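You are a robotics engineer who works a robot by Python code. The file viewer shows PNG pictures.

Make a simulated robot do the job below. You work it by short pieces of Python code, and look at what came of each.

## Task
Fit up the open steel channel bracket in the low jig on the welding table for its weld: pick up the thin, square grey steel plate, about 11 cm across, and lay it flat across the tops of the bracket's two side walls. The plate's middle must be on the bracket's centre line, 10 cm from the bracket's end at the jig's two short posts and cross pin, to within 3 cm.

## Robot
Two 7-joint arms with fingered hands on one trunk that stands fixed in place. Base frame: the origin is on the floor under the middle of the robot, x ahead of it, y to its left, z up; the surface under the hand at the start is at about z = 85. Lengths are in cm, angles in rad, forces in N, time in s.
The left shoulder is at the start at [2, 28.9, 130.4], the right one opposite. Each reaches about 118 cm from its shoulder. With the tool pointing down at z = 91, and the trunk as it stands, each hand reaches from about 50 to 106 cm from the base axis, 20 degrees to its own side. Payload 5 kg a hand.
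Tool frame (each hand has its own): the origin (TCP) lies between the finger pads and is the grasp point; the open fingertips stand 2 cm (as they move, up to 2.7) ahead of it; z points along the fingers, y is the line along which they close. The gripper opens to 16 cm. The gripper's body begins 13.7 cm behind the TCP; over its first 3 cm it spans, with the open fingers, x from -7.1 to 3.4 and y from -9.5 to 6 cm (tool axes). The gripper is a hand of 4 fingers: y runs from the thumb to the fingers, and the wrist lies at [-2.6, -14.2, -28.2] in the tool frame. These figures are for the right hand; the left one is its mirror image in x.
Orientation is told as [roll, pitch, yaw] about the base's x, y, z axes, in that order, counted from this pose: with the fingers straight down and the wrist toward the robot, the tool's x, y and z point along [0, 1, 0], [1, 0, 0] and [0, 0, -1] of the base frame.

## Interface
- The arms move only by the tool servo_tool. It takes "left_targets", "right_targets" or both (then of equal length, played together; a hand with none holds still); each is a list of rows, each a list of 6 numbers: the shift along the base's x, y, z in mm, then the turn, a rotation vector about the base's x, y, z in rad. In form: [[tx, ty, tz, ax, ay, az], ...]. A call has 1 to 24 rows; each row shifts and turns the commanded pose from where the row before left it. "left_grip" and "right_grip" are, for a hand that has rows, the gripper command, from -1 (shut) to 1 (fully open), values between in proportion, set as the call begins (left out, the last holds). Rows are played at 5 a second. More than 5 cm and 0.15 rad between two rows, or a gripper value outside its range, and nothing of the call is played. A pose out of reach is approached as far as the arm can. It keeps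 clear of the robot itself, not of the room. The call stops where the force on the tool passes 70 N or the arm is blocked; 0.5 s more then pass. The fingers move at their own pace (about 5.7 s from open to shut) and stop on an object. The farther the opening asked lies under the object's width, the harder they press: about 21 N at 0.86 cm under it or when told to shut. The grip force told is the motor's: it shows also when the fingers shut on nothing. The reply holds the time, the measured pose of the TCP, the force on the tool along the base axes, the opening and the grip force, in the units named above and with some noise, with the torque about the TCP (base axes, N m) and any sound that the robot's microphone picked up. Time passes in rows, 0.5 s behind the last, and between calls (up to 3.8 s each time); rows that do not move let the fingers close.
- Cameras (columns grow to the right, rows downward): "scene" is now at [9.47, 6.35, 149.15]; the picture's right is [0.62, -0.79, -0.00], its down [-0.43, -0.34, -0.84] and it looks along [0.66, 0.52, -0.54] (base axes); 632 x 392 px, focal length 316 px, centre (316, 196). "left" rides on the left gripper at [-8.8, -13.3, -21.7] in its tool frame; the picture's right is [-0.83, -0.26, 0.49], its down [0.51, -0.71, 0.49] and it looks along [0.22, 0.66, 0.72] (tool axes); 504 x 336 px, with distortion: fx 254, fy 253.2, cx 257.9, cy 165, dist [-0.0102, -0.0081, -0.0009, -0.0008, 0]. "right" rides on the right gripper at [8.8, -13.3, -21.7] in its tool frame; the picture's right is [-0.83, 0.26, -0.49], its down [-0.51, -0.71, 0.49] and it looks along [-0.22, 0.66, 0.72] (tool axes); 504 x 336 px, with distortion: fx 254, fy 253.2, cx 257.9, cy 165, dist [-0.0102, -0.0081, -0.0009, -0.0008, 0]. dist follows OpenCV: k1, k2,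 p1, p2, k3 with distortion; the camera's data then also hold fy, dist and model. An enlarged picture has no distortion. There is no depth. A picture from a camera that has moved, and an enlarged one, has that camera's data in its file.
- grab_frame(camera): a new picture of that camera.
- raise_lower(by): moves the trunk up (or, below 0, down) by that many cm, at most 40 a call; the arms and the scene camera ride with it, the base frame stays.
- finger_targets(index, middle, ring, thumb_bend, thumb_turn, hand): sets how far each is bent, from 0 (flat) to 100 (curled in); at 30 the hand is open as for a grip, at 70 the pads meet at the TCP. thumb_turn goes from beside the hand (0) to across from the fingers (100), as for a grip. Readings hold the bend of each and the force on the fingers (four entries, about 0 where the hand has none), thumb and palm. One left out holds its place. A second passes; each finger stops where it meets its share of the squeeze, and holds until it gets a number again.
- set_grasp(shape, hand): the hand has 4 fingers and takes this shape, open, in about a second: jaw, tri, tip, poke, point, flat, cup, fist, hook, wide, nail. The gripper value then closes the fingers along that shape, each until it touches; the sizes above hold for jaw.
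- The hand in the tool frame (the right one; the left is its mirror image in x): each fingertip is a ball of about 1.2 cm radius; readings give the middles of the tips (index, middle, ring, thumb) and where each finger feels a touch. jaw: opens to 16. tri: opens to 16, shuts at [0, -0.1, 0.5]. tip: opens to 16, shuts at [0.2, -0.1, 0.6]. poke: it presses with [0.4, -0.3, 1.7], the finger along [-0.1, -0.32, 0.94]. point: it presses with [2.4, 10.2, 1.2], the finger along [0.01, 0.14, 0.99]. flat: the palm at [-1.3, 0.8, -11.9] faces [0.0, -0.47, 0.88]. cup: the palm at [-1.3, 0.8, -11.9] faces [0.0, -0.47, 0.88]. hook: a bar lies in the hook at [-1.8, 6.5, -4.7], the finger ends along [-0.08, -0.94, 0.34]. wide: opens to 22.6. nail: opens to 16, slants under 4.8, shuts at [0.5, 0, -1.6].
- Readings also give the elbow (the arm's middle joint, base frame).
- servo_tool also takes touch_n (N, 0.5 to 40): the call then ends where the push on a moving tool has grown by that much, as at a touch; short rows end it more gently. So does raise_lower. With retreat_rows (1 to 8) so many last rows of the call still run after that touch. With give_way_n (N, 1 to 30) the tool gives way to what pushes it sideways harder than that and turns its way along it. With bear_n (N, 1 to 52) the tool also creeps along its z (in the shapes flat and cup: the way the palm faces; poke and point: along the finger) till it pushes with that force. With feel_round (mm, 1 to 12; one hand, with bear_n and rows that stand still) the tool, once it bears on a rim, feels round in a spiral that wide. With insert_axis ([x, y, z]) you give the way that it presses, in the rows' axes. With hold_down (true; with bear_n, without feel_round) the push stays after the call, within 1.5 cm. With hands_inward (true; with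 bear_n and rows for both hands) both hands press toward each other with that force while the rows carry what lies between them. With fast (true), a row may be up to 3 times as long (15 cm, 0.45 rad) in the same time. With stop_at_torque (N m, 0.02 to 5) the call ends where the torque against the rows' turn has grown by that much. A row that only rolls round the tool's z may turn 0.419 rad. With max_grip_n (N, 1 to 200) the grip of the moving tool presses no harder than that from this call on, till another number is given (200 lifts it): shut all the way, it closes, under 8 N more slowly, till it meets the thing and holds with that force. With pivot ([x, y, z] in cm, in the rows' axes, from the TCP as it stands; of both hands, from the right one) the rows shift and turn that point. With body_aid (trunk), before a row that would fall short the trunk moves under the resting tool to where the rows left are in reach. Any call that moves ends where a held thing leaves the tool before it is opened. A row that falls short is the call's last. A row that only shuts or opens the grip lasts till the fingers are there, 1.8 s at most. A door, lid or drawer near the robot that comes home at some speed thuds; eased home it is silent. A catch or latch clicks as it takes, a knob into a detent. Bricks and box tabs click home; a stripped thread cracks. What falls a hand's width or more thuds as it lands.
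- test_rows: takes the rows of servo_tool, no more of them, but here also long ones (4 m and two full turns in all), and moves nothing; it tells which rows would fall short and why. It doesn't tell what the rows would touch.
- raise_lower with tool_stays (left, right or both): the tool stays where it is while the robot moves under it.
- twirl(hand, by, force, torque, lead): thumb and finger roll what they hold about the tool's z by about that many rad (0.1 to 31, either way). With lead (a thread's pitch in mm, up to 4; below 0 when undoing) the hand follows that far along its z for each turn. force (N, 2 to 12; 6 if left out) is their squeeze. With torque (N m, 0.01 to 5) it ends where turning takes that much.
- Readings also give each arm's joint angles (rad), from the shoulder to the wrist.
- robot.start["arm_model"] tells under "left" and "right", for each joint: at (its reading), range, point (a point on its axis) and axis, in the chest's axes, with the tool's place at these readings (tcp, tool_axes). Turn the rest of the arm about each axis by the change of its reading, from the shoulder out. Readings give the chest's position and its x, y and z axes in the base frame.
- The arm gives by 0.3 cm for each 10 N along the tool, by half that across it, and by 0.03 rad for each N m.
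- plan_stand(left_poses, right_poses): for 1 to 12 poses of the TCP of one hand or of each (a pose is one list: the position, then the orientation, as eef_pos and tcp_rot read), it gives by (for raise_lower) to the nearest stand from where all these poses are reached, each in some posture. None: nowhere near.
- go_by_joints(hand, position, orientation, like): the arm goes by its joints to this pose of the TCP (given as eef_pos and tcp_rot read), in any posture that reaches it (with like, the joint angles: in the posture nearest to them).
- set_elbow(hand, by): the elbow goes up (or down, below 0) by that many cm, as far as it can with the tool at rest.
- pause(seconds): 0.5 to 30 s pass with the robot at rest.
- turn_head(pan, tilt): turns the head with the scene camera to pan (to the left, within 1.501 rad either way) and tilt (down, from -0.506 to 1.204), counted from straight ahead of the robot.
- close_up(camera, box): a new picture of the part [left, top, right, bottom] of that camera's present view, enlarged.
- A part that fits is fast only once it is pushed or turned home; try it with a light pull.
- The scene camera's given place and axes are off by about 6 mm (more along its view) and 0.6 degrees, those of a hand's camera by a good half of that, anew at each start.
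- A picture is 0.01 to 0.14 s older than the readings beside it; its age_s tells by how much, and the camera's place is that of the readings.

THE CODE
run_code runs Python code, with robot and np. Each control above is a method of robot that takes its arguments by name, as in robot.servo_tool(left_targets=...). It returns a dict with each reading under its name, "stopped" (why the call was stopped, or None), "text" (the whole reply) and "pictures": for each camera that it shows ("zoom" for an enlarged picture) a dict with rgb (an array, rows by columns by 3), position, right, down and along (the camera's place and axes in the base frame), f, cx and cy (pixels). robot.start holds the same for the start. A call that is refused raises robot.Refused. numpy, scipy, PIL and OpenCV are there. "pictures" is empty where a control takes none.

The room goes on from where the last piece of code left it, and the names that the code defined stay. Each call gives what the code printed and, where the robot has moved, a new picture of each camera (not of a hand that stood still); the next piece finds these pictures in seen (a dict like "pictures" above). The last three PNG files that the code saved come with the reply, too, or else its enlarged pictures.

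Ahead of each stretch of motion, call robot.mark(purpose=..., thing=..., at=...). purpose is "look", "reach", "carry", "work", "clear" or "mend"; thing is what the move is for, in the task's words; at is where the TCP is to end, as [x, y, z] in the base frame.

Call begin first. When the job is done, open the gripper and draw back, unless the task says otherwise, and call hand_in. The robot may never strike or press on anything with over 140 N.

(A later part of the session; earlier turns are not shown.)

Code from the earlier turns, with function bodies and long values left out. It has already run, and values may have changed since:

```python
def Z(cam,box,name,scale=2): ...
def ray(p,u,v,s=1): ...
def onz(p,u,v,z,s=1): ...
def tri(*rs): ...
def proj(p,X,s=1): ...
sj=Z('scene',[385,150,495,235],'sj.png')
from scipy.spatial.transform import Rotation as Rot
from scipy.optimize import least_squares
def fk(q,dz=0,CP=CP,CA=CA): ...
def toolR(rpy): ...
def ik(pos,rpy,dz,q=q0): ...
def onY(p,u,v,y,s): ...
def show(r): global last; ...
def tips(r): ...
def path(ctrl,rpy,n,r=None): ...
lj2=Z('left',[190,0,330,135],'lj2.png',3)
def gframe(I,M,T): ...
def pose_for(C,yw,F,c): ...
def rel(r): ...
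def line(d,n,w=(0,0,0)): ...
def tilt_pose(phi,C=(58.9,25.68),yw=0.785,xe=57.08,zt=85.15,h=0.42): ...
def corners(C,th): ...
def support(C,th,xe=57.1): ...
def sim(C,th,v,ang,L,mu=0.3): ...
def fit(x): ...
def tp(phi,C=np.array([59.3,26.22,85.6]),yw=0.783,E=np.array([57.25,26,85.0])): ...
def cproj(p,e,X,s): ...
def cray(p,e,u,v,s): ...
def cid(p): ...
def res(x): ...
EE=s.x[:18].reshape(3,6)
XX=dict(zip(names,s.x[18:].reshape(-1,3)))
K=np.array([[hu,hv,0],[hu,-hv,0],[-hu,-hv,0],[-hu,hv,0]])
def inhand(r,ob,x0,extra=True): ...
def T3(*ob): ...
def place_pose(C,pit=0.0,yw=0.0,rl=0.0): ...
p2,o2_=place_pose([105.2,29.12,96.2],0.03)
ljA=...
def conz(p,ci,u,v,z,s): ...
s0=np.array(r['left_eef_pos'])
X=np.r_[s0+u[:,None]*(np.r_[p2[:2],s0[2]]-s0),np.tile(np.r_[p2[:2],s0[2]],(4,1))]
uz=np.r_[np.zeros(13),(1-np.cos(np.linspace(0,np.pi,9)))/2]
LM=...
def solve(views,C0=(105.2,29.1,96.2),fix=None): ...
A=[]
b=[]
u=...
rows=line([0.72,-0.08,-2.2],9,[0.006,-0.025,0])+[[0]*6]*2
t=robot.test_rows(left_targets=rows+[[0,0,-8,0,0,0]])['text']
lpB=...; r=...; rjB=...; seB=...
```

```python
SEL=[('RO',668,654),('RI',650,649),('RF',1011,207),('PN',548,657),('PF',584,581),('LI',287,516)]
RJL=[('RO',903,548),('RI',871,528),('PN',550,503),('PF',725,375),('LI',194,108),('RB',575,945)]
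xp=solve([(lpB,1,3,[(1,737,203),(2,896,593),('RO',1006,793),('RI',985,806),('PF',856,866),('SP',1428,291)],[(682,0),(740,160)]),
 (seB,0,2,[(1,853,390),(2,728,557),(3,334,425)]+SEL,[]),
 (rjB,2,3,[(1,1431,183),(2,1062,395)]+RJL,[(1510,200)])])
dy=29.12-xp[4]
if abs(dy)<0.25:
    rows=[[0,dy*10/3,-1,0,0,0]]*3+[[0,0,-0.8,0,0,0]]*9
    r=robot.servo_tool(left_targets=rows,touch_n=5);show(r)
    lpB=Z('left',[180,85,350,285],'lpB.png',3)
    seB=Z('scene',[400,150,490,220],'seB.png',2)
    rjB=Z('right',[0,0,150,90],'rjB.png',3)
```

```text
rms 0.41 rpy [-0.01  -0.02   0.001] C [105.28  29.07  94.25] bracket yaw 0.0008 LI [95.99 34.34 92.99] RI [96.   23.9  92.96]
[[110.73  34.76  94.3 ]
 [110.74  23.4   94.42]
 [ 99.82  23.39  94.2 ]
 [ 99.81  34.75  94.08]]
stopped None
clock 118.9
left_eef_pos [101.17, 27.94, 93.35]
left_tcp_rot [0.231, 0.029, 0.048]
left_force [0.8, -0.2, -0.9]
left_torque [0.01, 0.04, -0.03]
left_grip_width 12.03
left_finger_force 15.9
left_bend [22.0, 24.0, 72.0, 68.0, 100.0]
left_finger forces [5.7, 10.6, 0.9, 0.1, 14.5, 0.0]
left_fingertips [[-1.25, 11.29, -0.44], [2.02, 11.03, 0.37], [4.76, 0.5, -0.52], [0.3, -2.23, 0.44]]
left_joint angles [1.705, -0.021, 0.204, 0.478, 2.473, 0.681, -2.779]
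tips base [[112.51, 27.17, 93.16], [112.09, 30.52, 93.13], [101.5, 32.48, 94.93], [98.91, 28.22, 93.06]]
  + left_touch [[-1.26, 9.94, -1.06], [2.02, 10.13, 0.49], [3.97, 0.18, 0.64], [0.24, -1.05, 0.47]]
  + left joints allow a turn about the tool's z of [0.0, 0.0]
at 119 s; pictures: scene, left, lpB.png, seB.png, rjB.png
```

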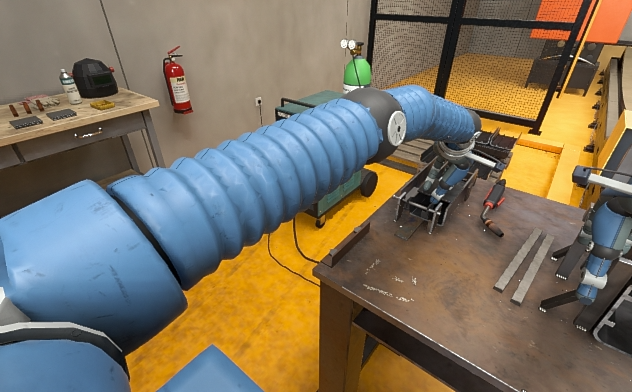

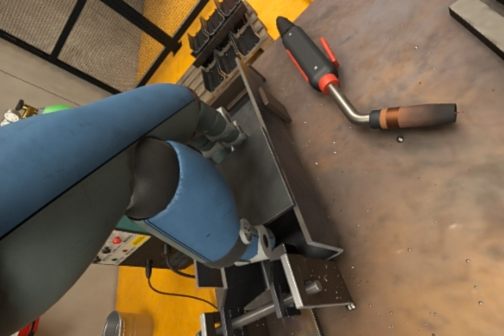

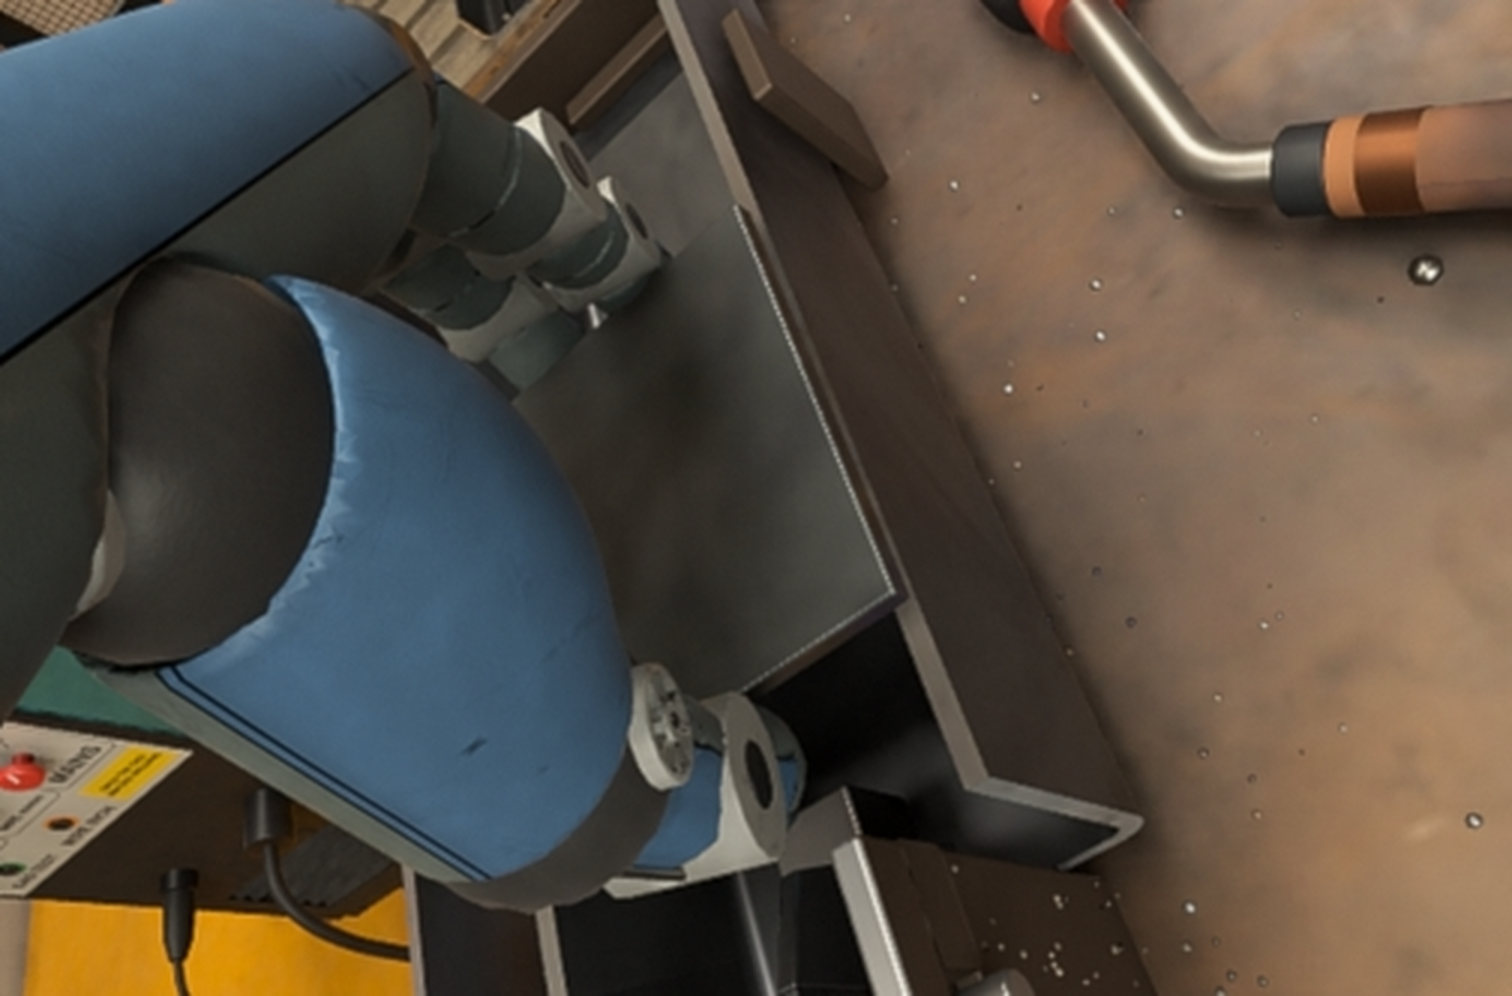

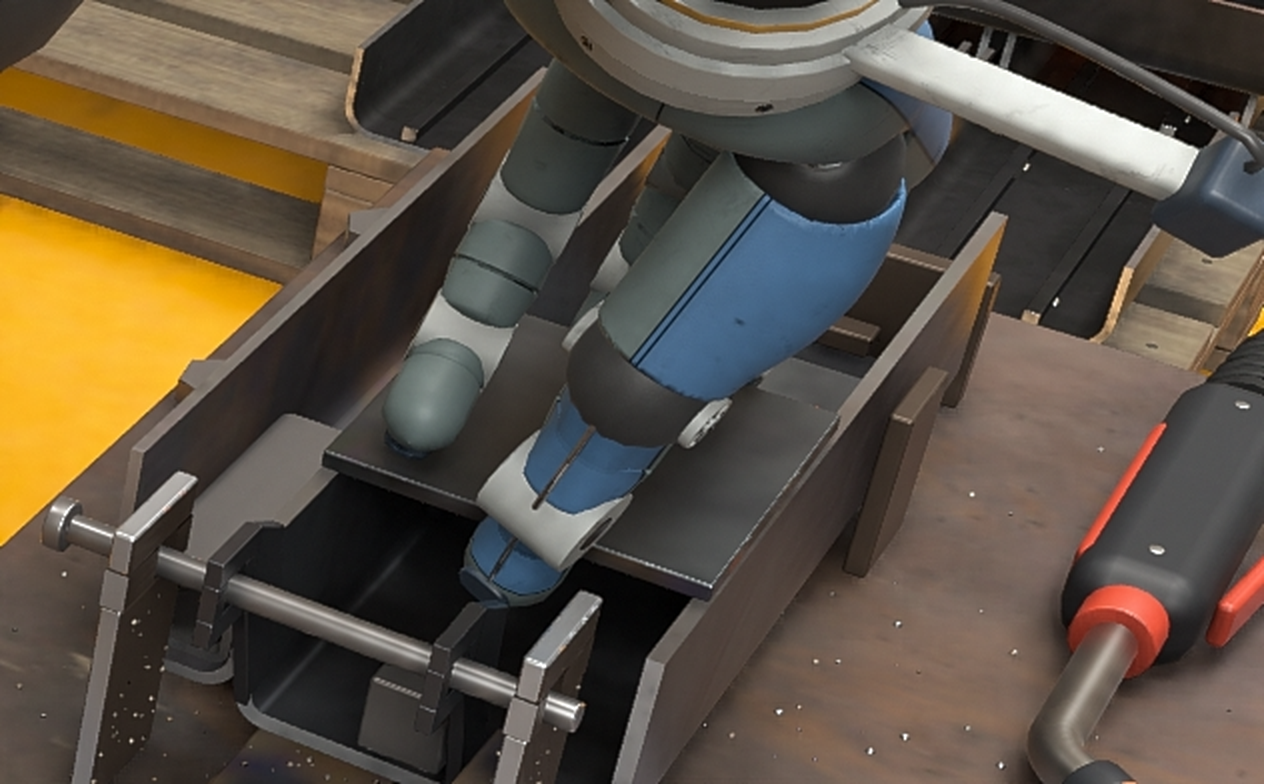

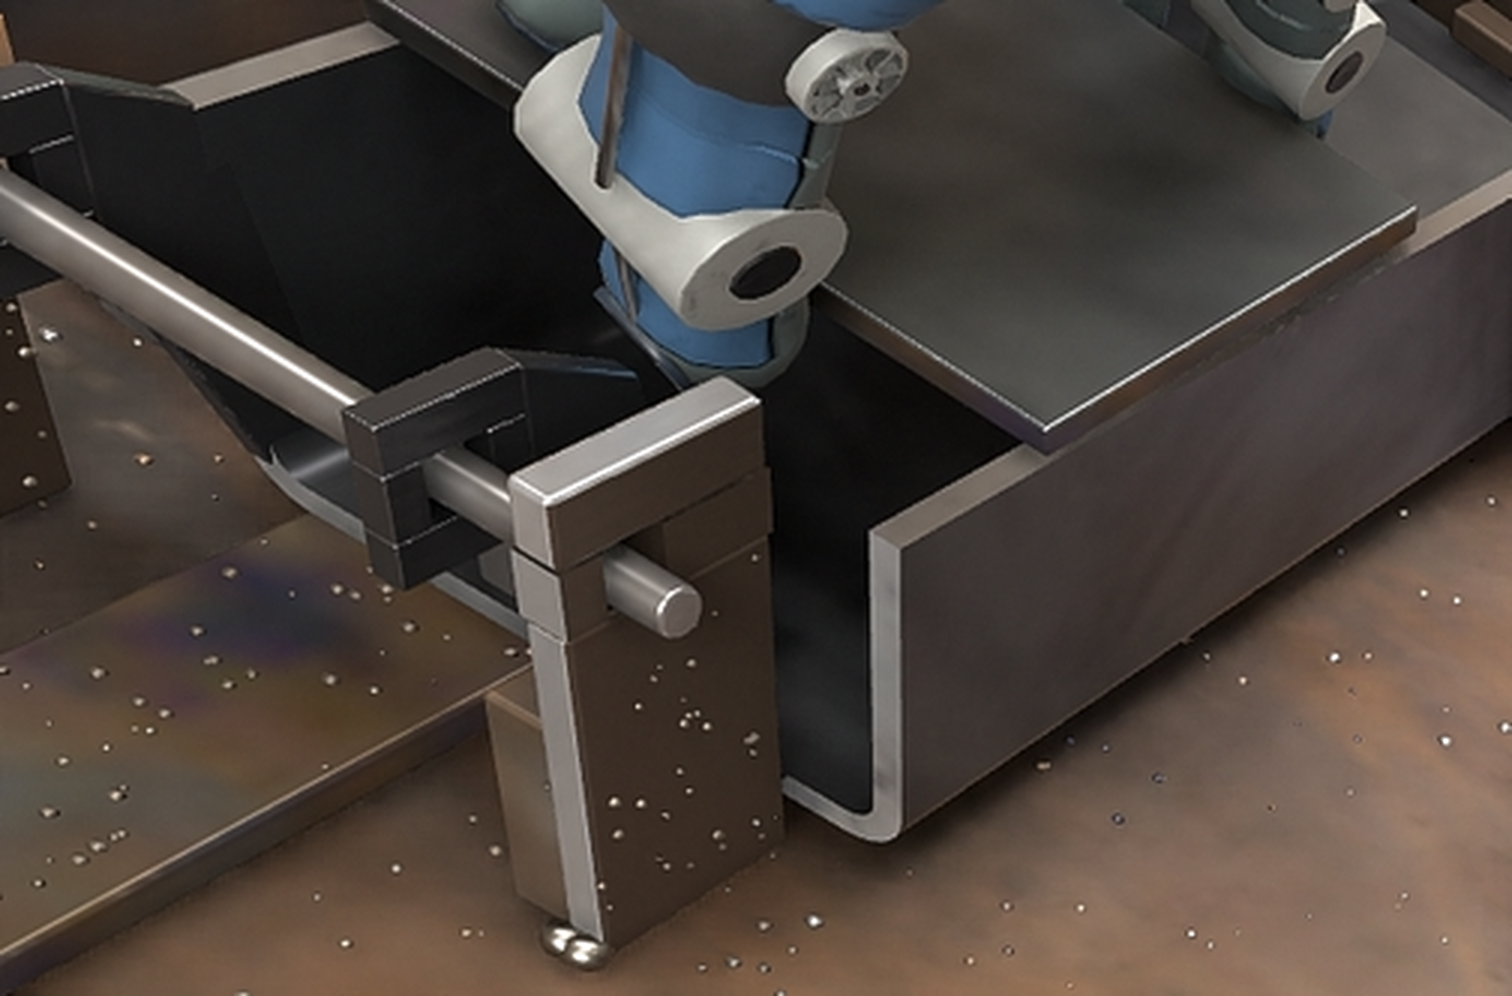

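```python
robot.mark(purpose='clear',thing='square grey steel plate',at=[78.0,34.0,106.0])
r=robot.finger_targets(index=17,middle=19,hand='left');show(r)
lpB=Z('left',[180,85,350,285],'lpB.png',3)
seB=Z('scene',[400,150,490,220],'seB.png',2)
rjB=Z('right',[0,0,150,90],'rjB.png',3)
```

```text
stopped None
clock 120.2
left_eef_pos [101.24, 27.89, 93.29]
left_tcp_rot [0.225, 0.026, 0.051]
left_force [0.0, -0.5, 1.4]
left_torque [-0.01, -0.22, 0.04]
left_grip_width 11.64
left_finger_force 14.0
left_bend [17.0, 18.0, 72.0, 75.0, 100.0]
left_finger forces [6.9, 7.5, 0.0, 0.0, 14.6, 0.0]
left_fingertips [[-1.25, 12.37, -1.16], [2.08, 12.53, -0.1], [4.75, 0.59, -0.41], [-0.07, -0.58, 0.22]]
left_joint angles [1.698, -0.019, 0.211, 0.463, 2.477, 0.686, -2.784]
tips base [[113.69, 27.05, 93.82], [113.66, 30.53, 93.53], [101.64, 32.45, 94.73], [100.66, 27.84, 93.08]]
  + left_mean force [-1.27, -0.09, 0.33]
  + left_touch [[-1.37, 11.55, -0.7], [2.04, 11.57, 0.04], None, [-0.1, 0.43, 0.26]]
  + right_mean force [0.05, 0.04, 0.01]
at 120 s; pictures: scene, left, lpB.png, seB.png, rjB.png
```

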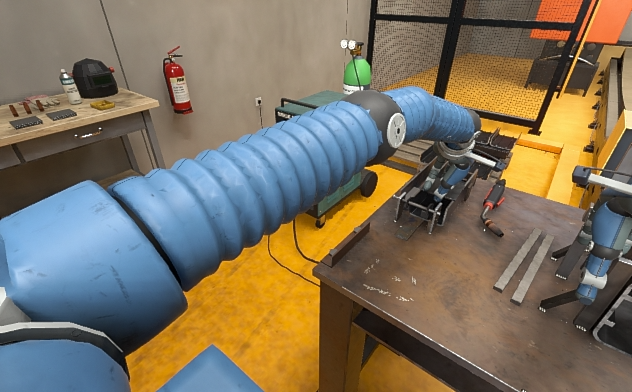

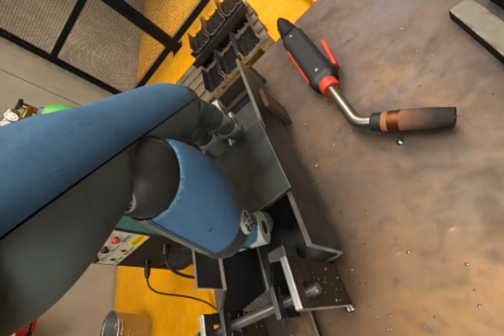

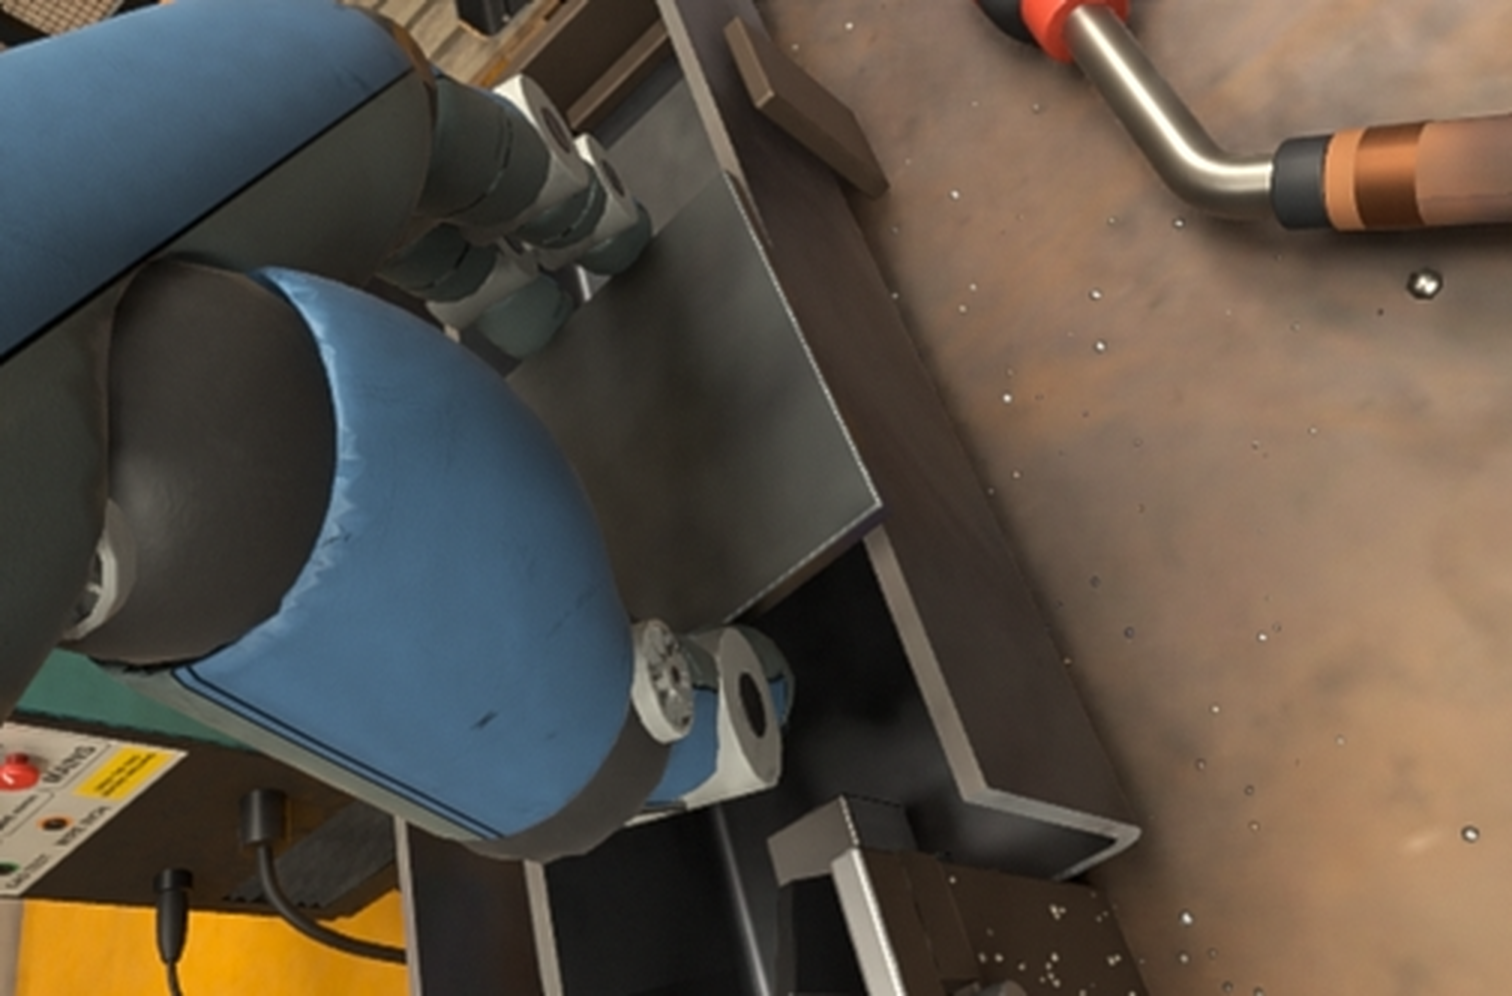

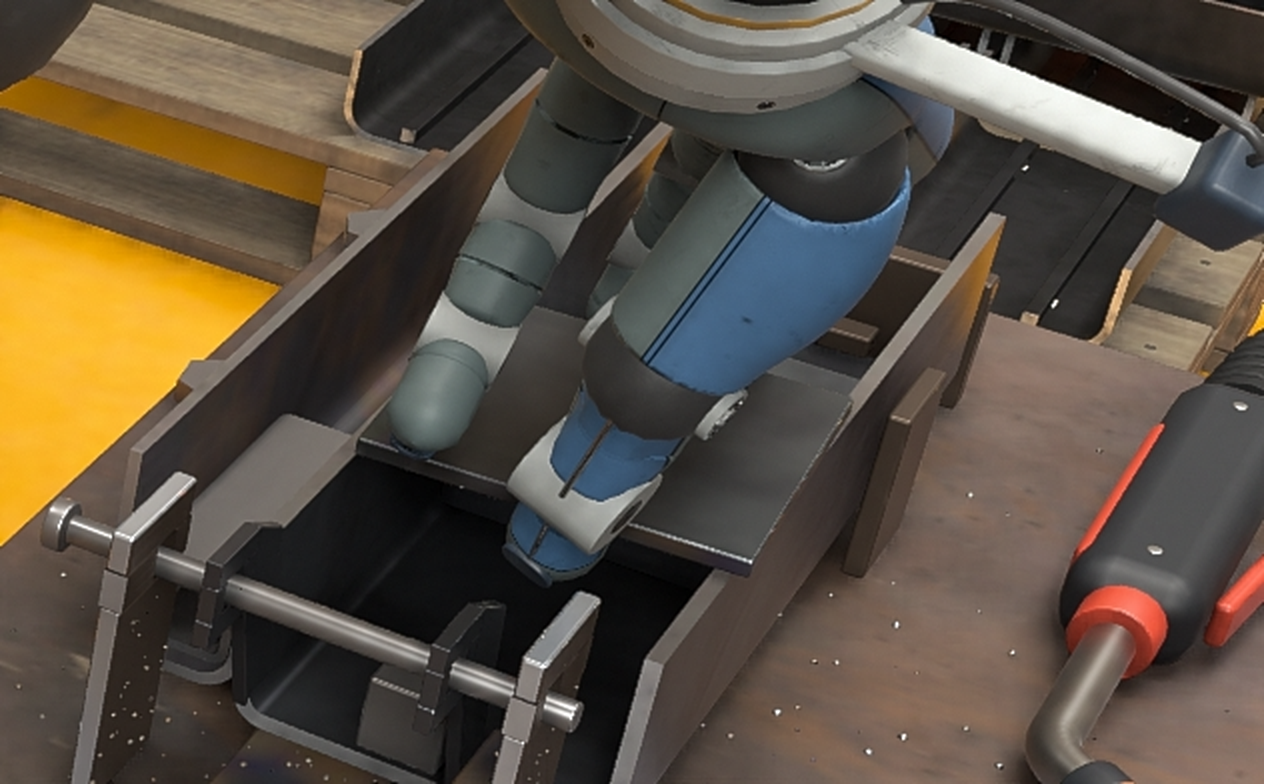

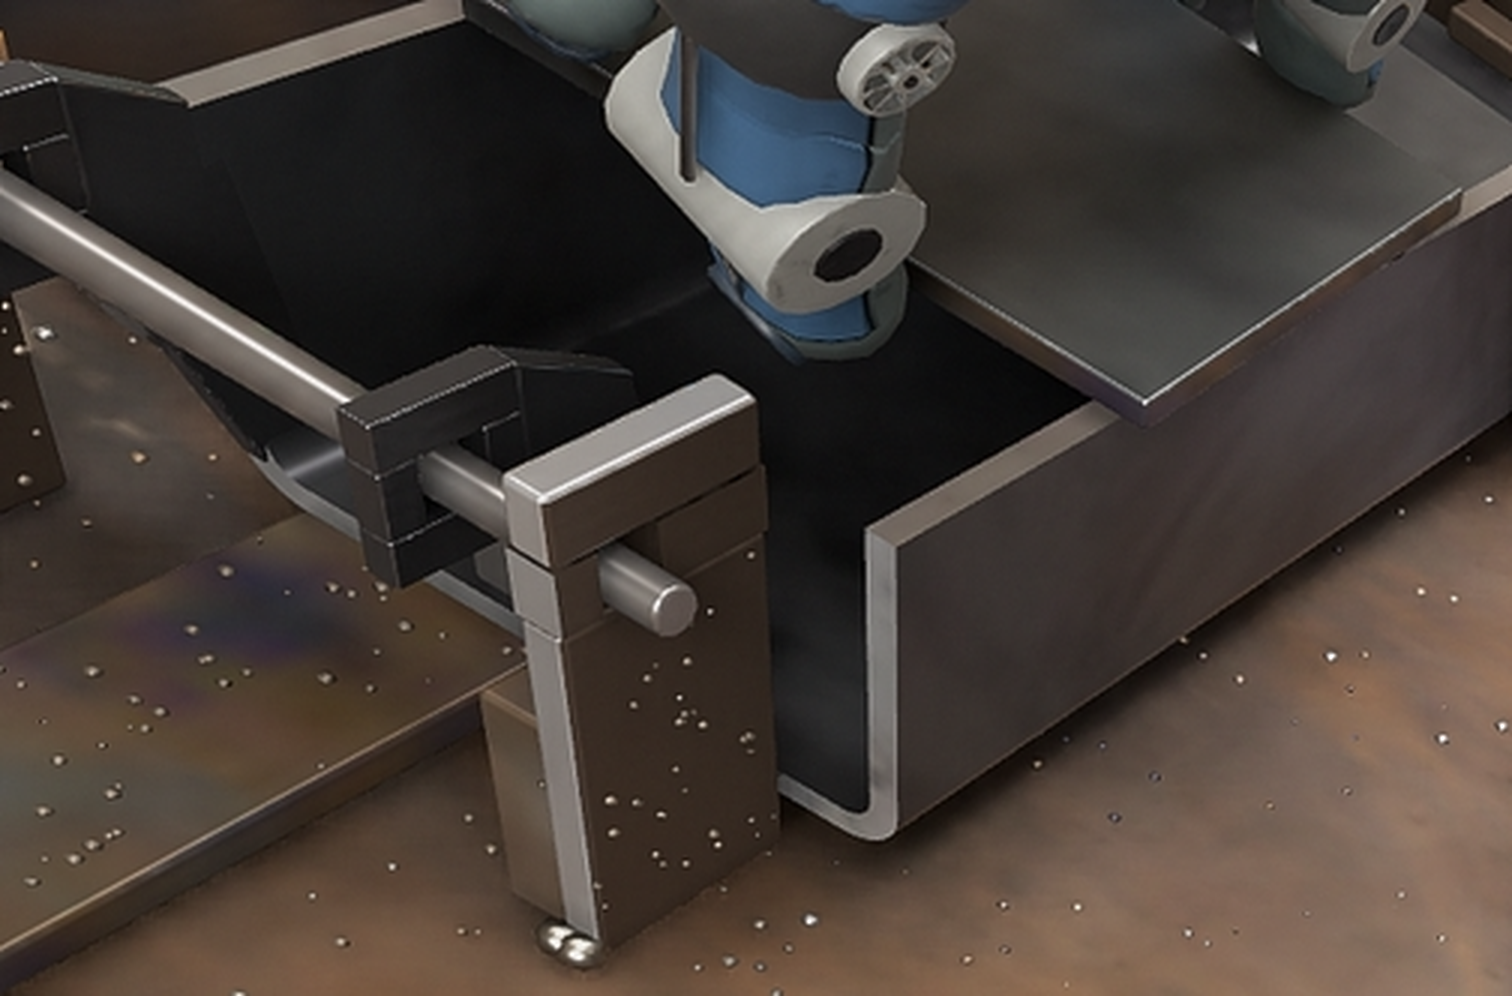

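```python
SEL=[('RO',663,664),('RI',645,659),('RF',1007,216),('PN',544,667),('PF',580,591),('LI',284,526)]
RJL=[('RO',897,547),('RI',865,527),('PN',544,502),('PF',719,373),('LI',188,107),('RB',570,945)]
xp=solve([(lpB,1,3,[(1,722,170),(2,882,503),('RO',986,788),('RI',963,802),('PF',831,860),('SP',1424,284)],[(675,0),(732,150)]),
 (seB,0,2,[(1,852,398),(2,751,563),(3,357,437)]+SEL,[]),
 (rjB,2,3,[(1,1462,190),(2,1146,402)]+RJL,[(1510,196)])])
a=Z('scene',[412,172,446,196],'a.png',2)
print(robot.test_rows(left_targets=line([0,0.42,0],5,[0,0,-0.025]))['text'])
```

```text
rms 0.31 rpy [ 0.005 -0.002  0.053] C [106.9   29.01  93.49] bracket yaw -0.0001 LI [96.   34.33 92.99] RI [96.01 23.92 92.96]
[[112.05  34.98  93.53]
 [112.65  23.63  93.47]
 [101.74  23.05  93.45]
 [101.14  34.4   93.51]]
every row is in reach
left fingertips at the last pose, as now bent (base frame): [[113.5, 27.1, 93.6], [113.6, 30.7, 93.3], [101.6, 32.9, 94.5], [100.5, 28.3, 92.8]]
at 120 s; pictures: scene, a.png
```

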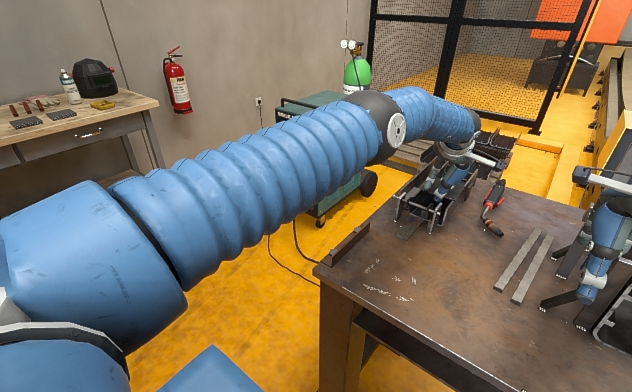

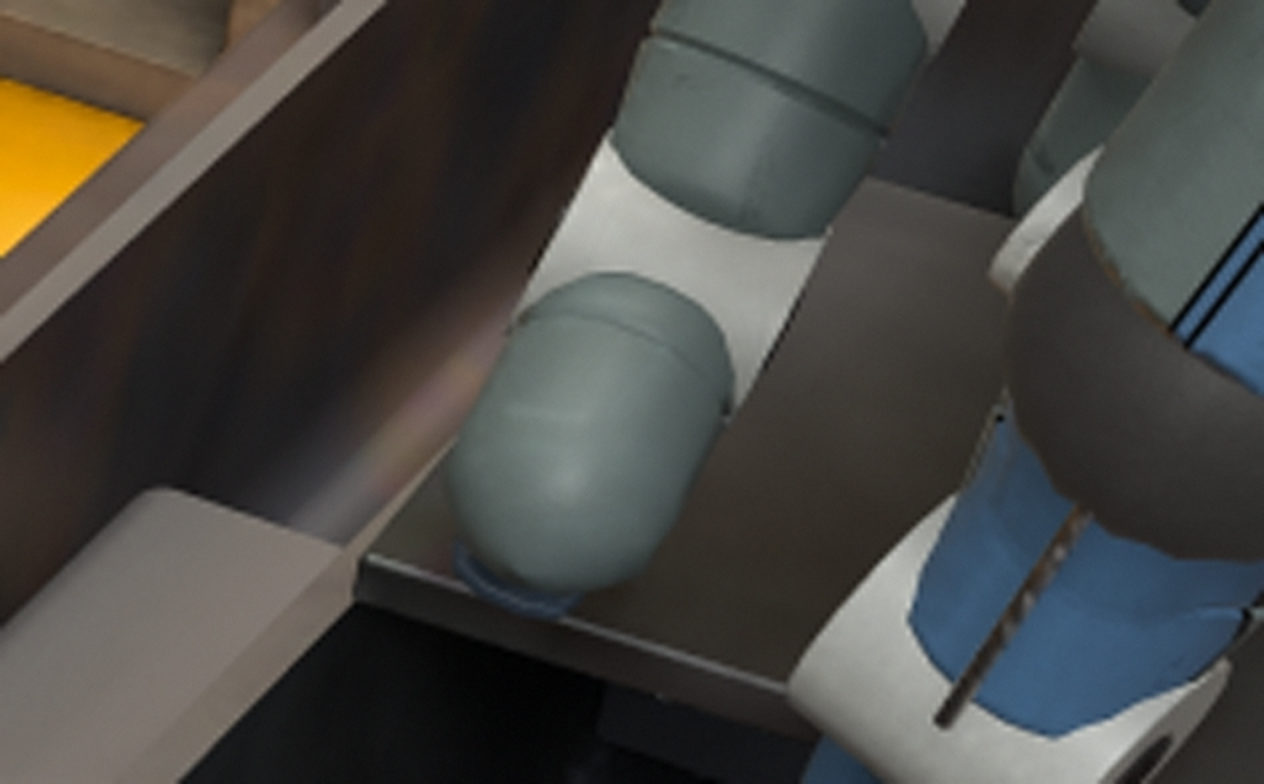

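```python
rows=line([-0.55,0.48,-0.03],6,[0,0,-0.045])+[[0]*6]
t=robot.test_rows(left_targets=rows)['text'];print(t)
if t.startswith('every'):
    robot.mark(purpose='carry',thing='square grey steel plate',at=(np.array(r['left_eef_pos'])+[-0.55,0.48,0]).tolist())
    r=robot.servo_tool(left_targets=rows,touch_n=8);show(r)
    lpB=Z('left',[180,85,350,285],'lpB.png',3)
    seB=Z('scene',[400,150,490,220],'seB.png',2)
    rjB=Z('right',[0,0,150,90],'rjB.png',3)
```

```text
every row is in reach
left fingertips at the last pose, as now bent (base frame): [[113.0, 26.9, 93.6], [113.0, 30.5, 93.3], [101.1, 32.9, 94.5], [99.9, 28.4, 92.8]]
stopped None
clock 121.9
left_eef_pos [100.82, 28.36, 93.26]
left_tcp_rot [0.227, 0.019, 0.005]
left_force [1.5, -0.8, 0.6]
left_torque [-0.05, -0.24, -0.02]
left_grip_width 11.64
left_finger_force 14.8
left_bend [16.0, 18.0, 72.0, 76.0, 100.0]
left_finger forces [6.1, 9.9, 0.0, 0.1, 13.9, 0.0]
left_fingertips [[-1.25, 12.37, -1.16], [2.0, 12.55, -0.1], [4.75, 0.59, -0.41], [0.08, -0.55, 0.26]]
left_joint angles [1.745, 0.047, 0.354, 0.595, 2.262, 0.634, -2.726]
tips base [[113.21, 26.94, 93.87], [113.37, 30.35, 93.57], [101.42, 32.9, 94.72], [100.26, 28.49, 93.04]]
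  + left_touch [[-1.44, 11.61, -0.7], [1.95, 11.69, 0.12], None, [0.15, 0.42, 0.18]]
  + left joints allow a turn about the tool's z of [0.0, -0.349]
at 122 s; pictures: scene, left, lpB.png, seB.png, rjB.png
```

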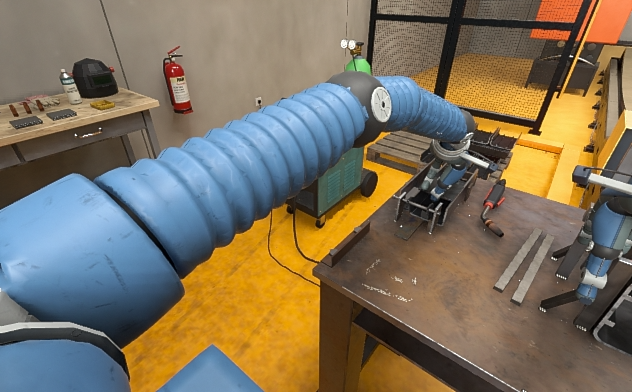

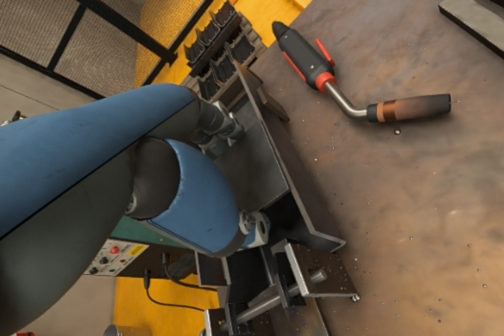

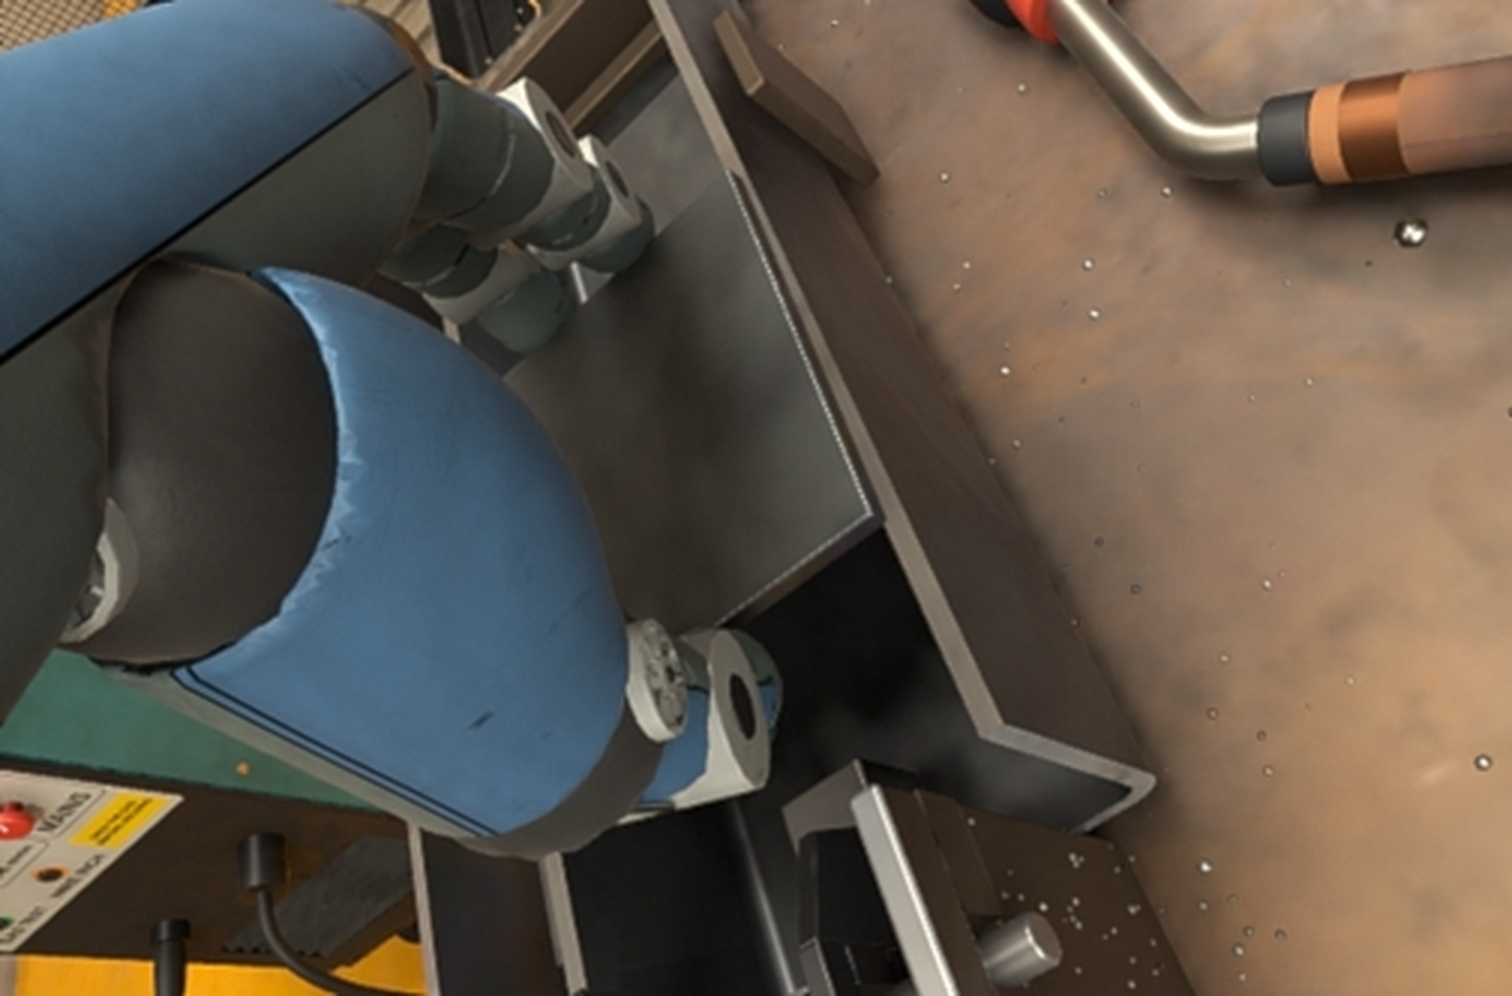

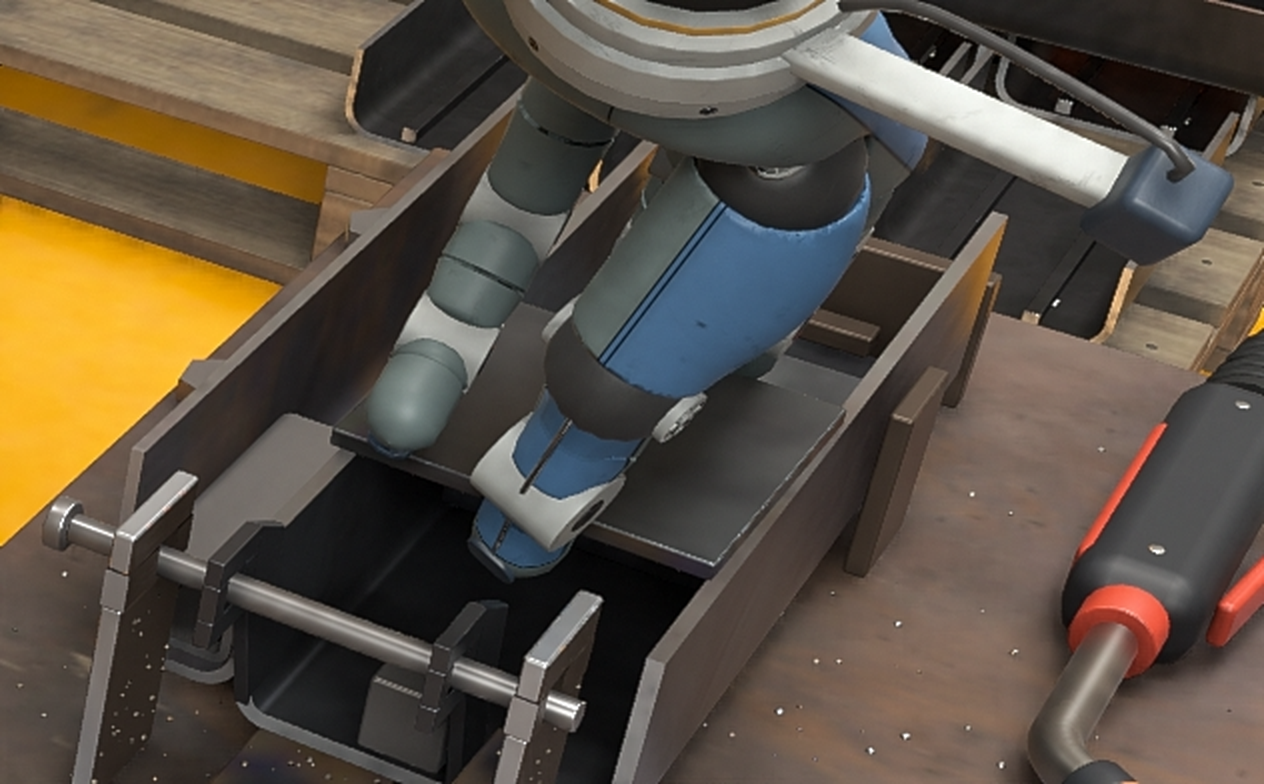

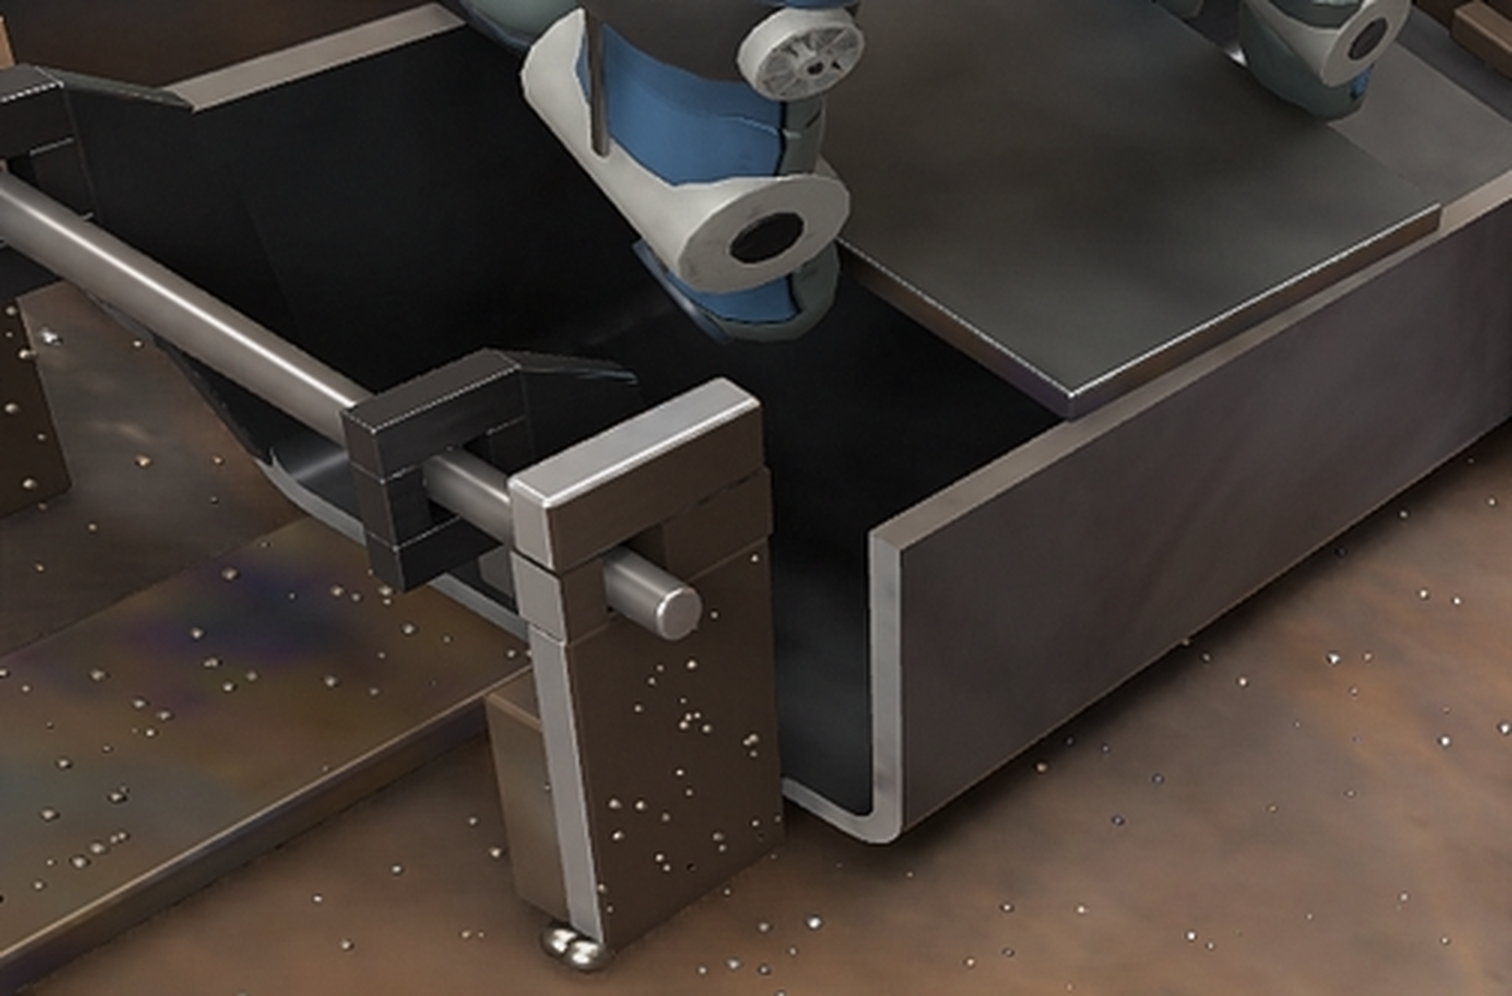

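```python
RJL=[('RO',903,550),('RI',871,530),('PN',550,505),('PF',725,377),('LI',194,110),('RB',575,947)]
xp=solve([(lpB,1,3,[(1,728,170),(2,873,514),('RO',1004,724),('RI',984,738),('PF',852,802),('SP',1410,232)],[(666,0),(735,150),(880,485)]),
 (seB,0,2,[(1,846,408),(2,714,565),(3,332,427)]+SEL,[]),
 (rjB,2,3,[(1,1440,204),(2,1072,394)]+RJL,[(1510,202)])])
dy=29.12-xp[4];dw=-xp[2]*0.5
rows=line([0,0.9*dy-5.6*dw,0],4,[0,0,dw])+[[0]*6]*2
print(np.sum(rows,0))
if abs(dy)<0.4:
    r=robot.servo_tool(left_targets=rows,touch_n=8);show(r)
    lpB=Z('left',[180,85,350,285],'lpB.png',3)
    seB=Z('scene',[400,150,490,220],'seB.png',2)
    rjB=Z('right',[0,0,150,90],'rjB.png',3)
```

```text
rms 0.52 rpy [ 0.004 -0.001 -0.021] C [106.29  29.34  93.64] bracket yaw 0.0004 LI [95.99 34.34 93.  ] RI [96.02 23.9  92.94]
[[111.87  34.91  93.67]
 [111.63  23.55  93.62]
 [100.71  23.78  93.61]
 [100.95  35.14  93.66]]
[ 0.         -2.59670557  0.          0.          0.          0.0104145 ]
stopped None
clock 123.3
left_eef_pos [100.51, 28.3, 93.25]
left_tcp_rot [0.221, 0.019, 0.017]
left_force [1.0, 2.9, 1.4]
left_torque [-0.02, -0.27, 0.08]
left_grip_width 11.65
left_finger_force 15.3
left_bend [16.0, 18.0, 72.0, 76.0, 100.0]
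left_finger forces [5.5, 10.2, 0.0, 0.0, 14.4, 0.0]
left_fingertips [[-1.25, 12.37, -1.16], [2.0, 12.55, -0.1], [4.75, 0.59, -0.41], [0.35, -0.54, 0.19]]
left_joint angles [1.745, 0.042, 0.353, 0.593, 2.26, 0.637, -2.709]
tips base [[112.92, 27.04, 93.87], [113.03, 30.44, 93.55], [101.05, 32.85, 94.68], [99.96, 28.67, 93.15]]
  + left_mean force [0.42, 1.86, 2.15]
  + left_touch [[-1.4, 11.48, -0.7], [1.99, 11.72, 0.14], None, [0.21, 0.53, 0.25]]
  + right_mean force [0.24, 0.13, -0.52]
  + left joints allow a turn about the tool's z of [0.0, -0.349]
at 123 s; pictures: scene, lpB.png, seB.png, rjB.png
```

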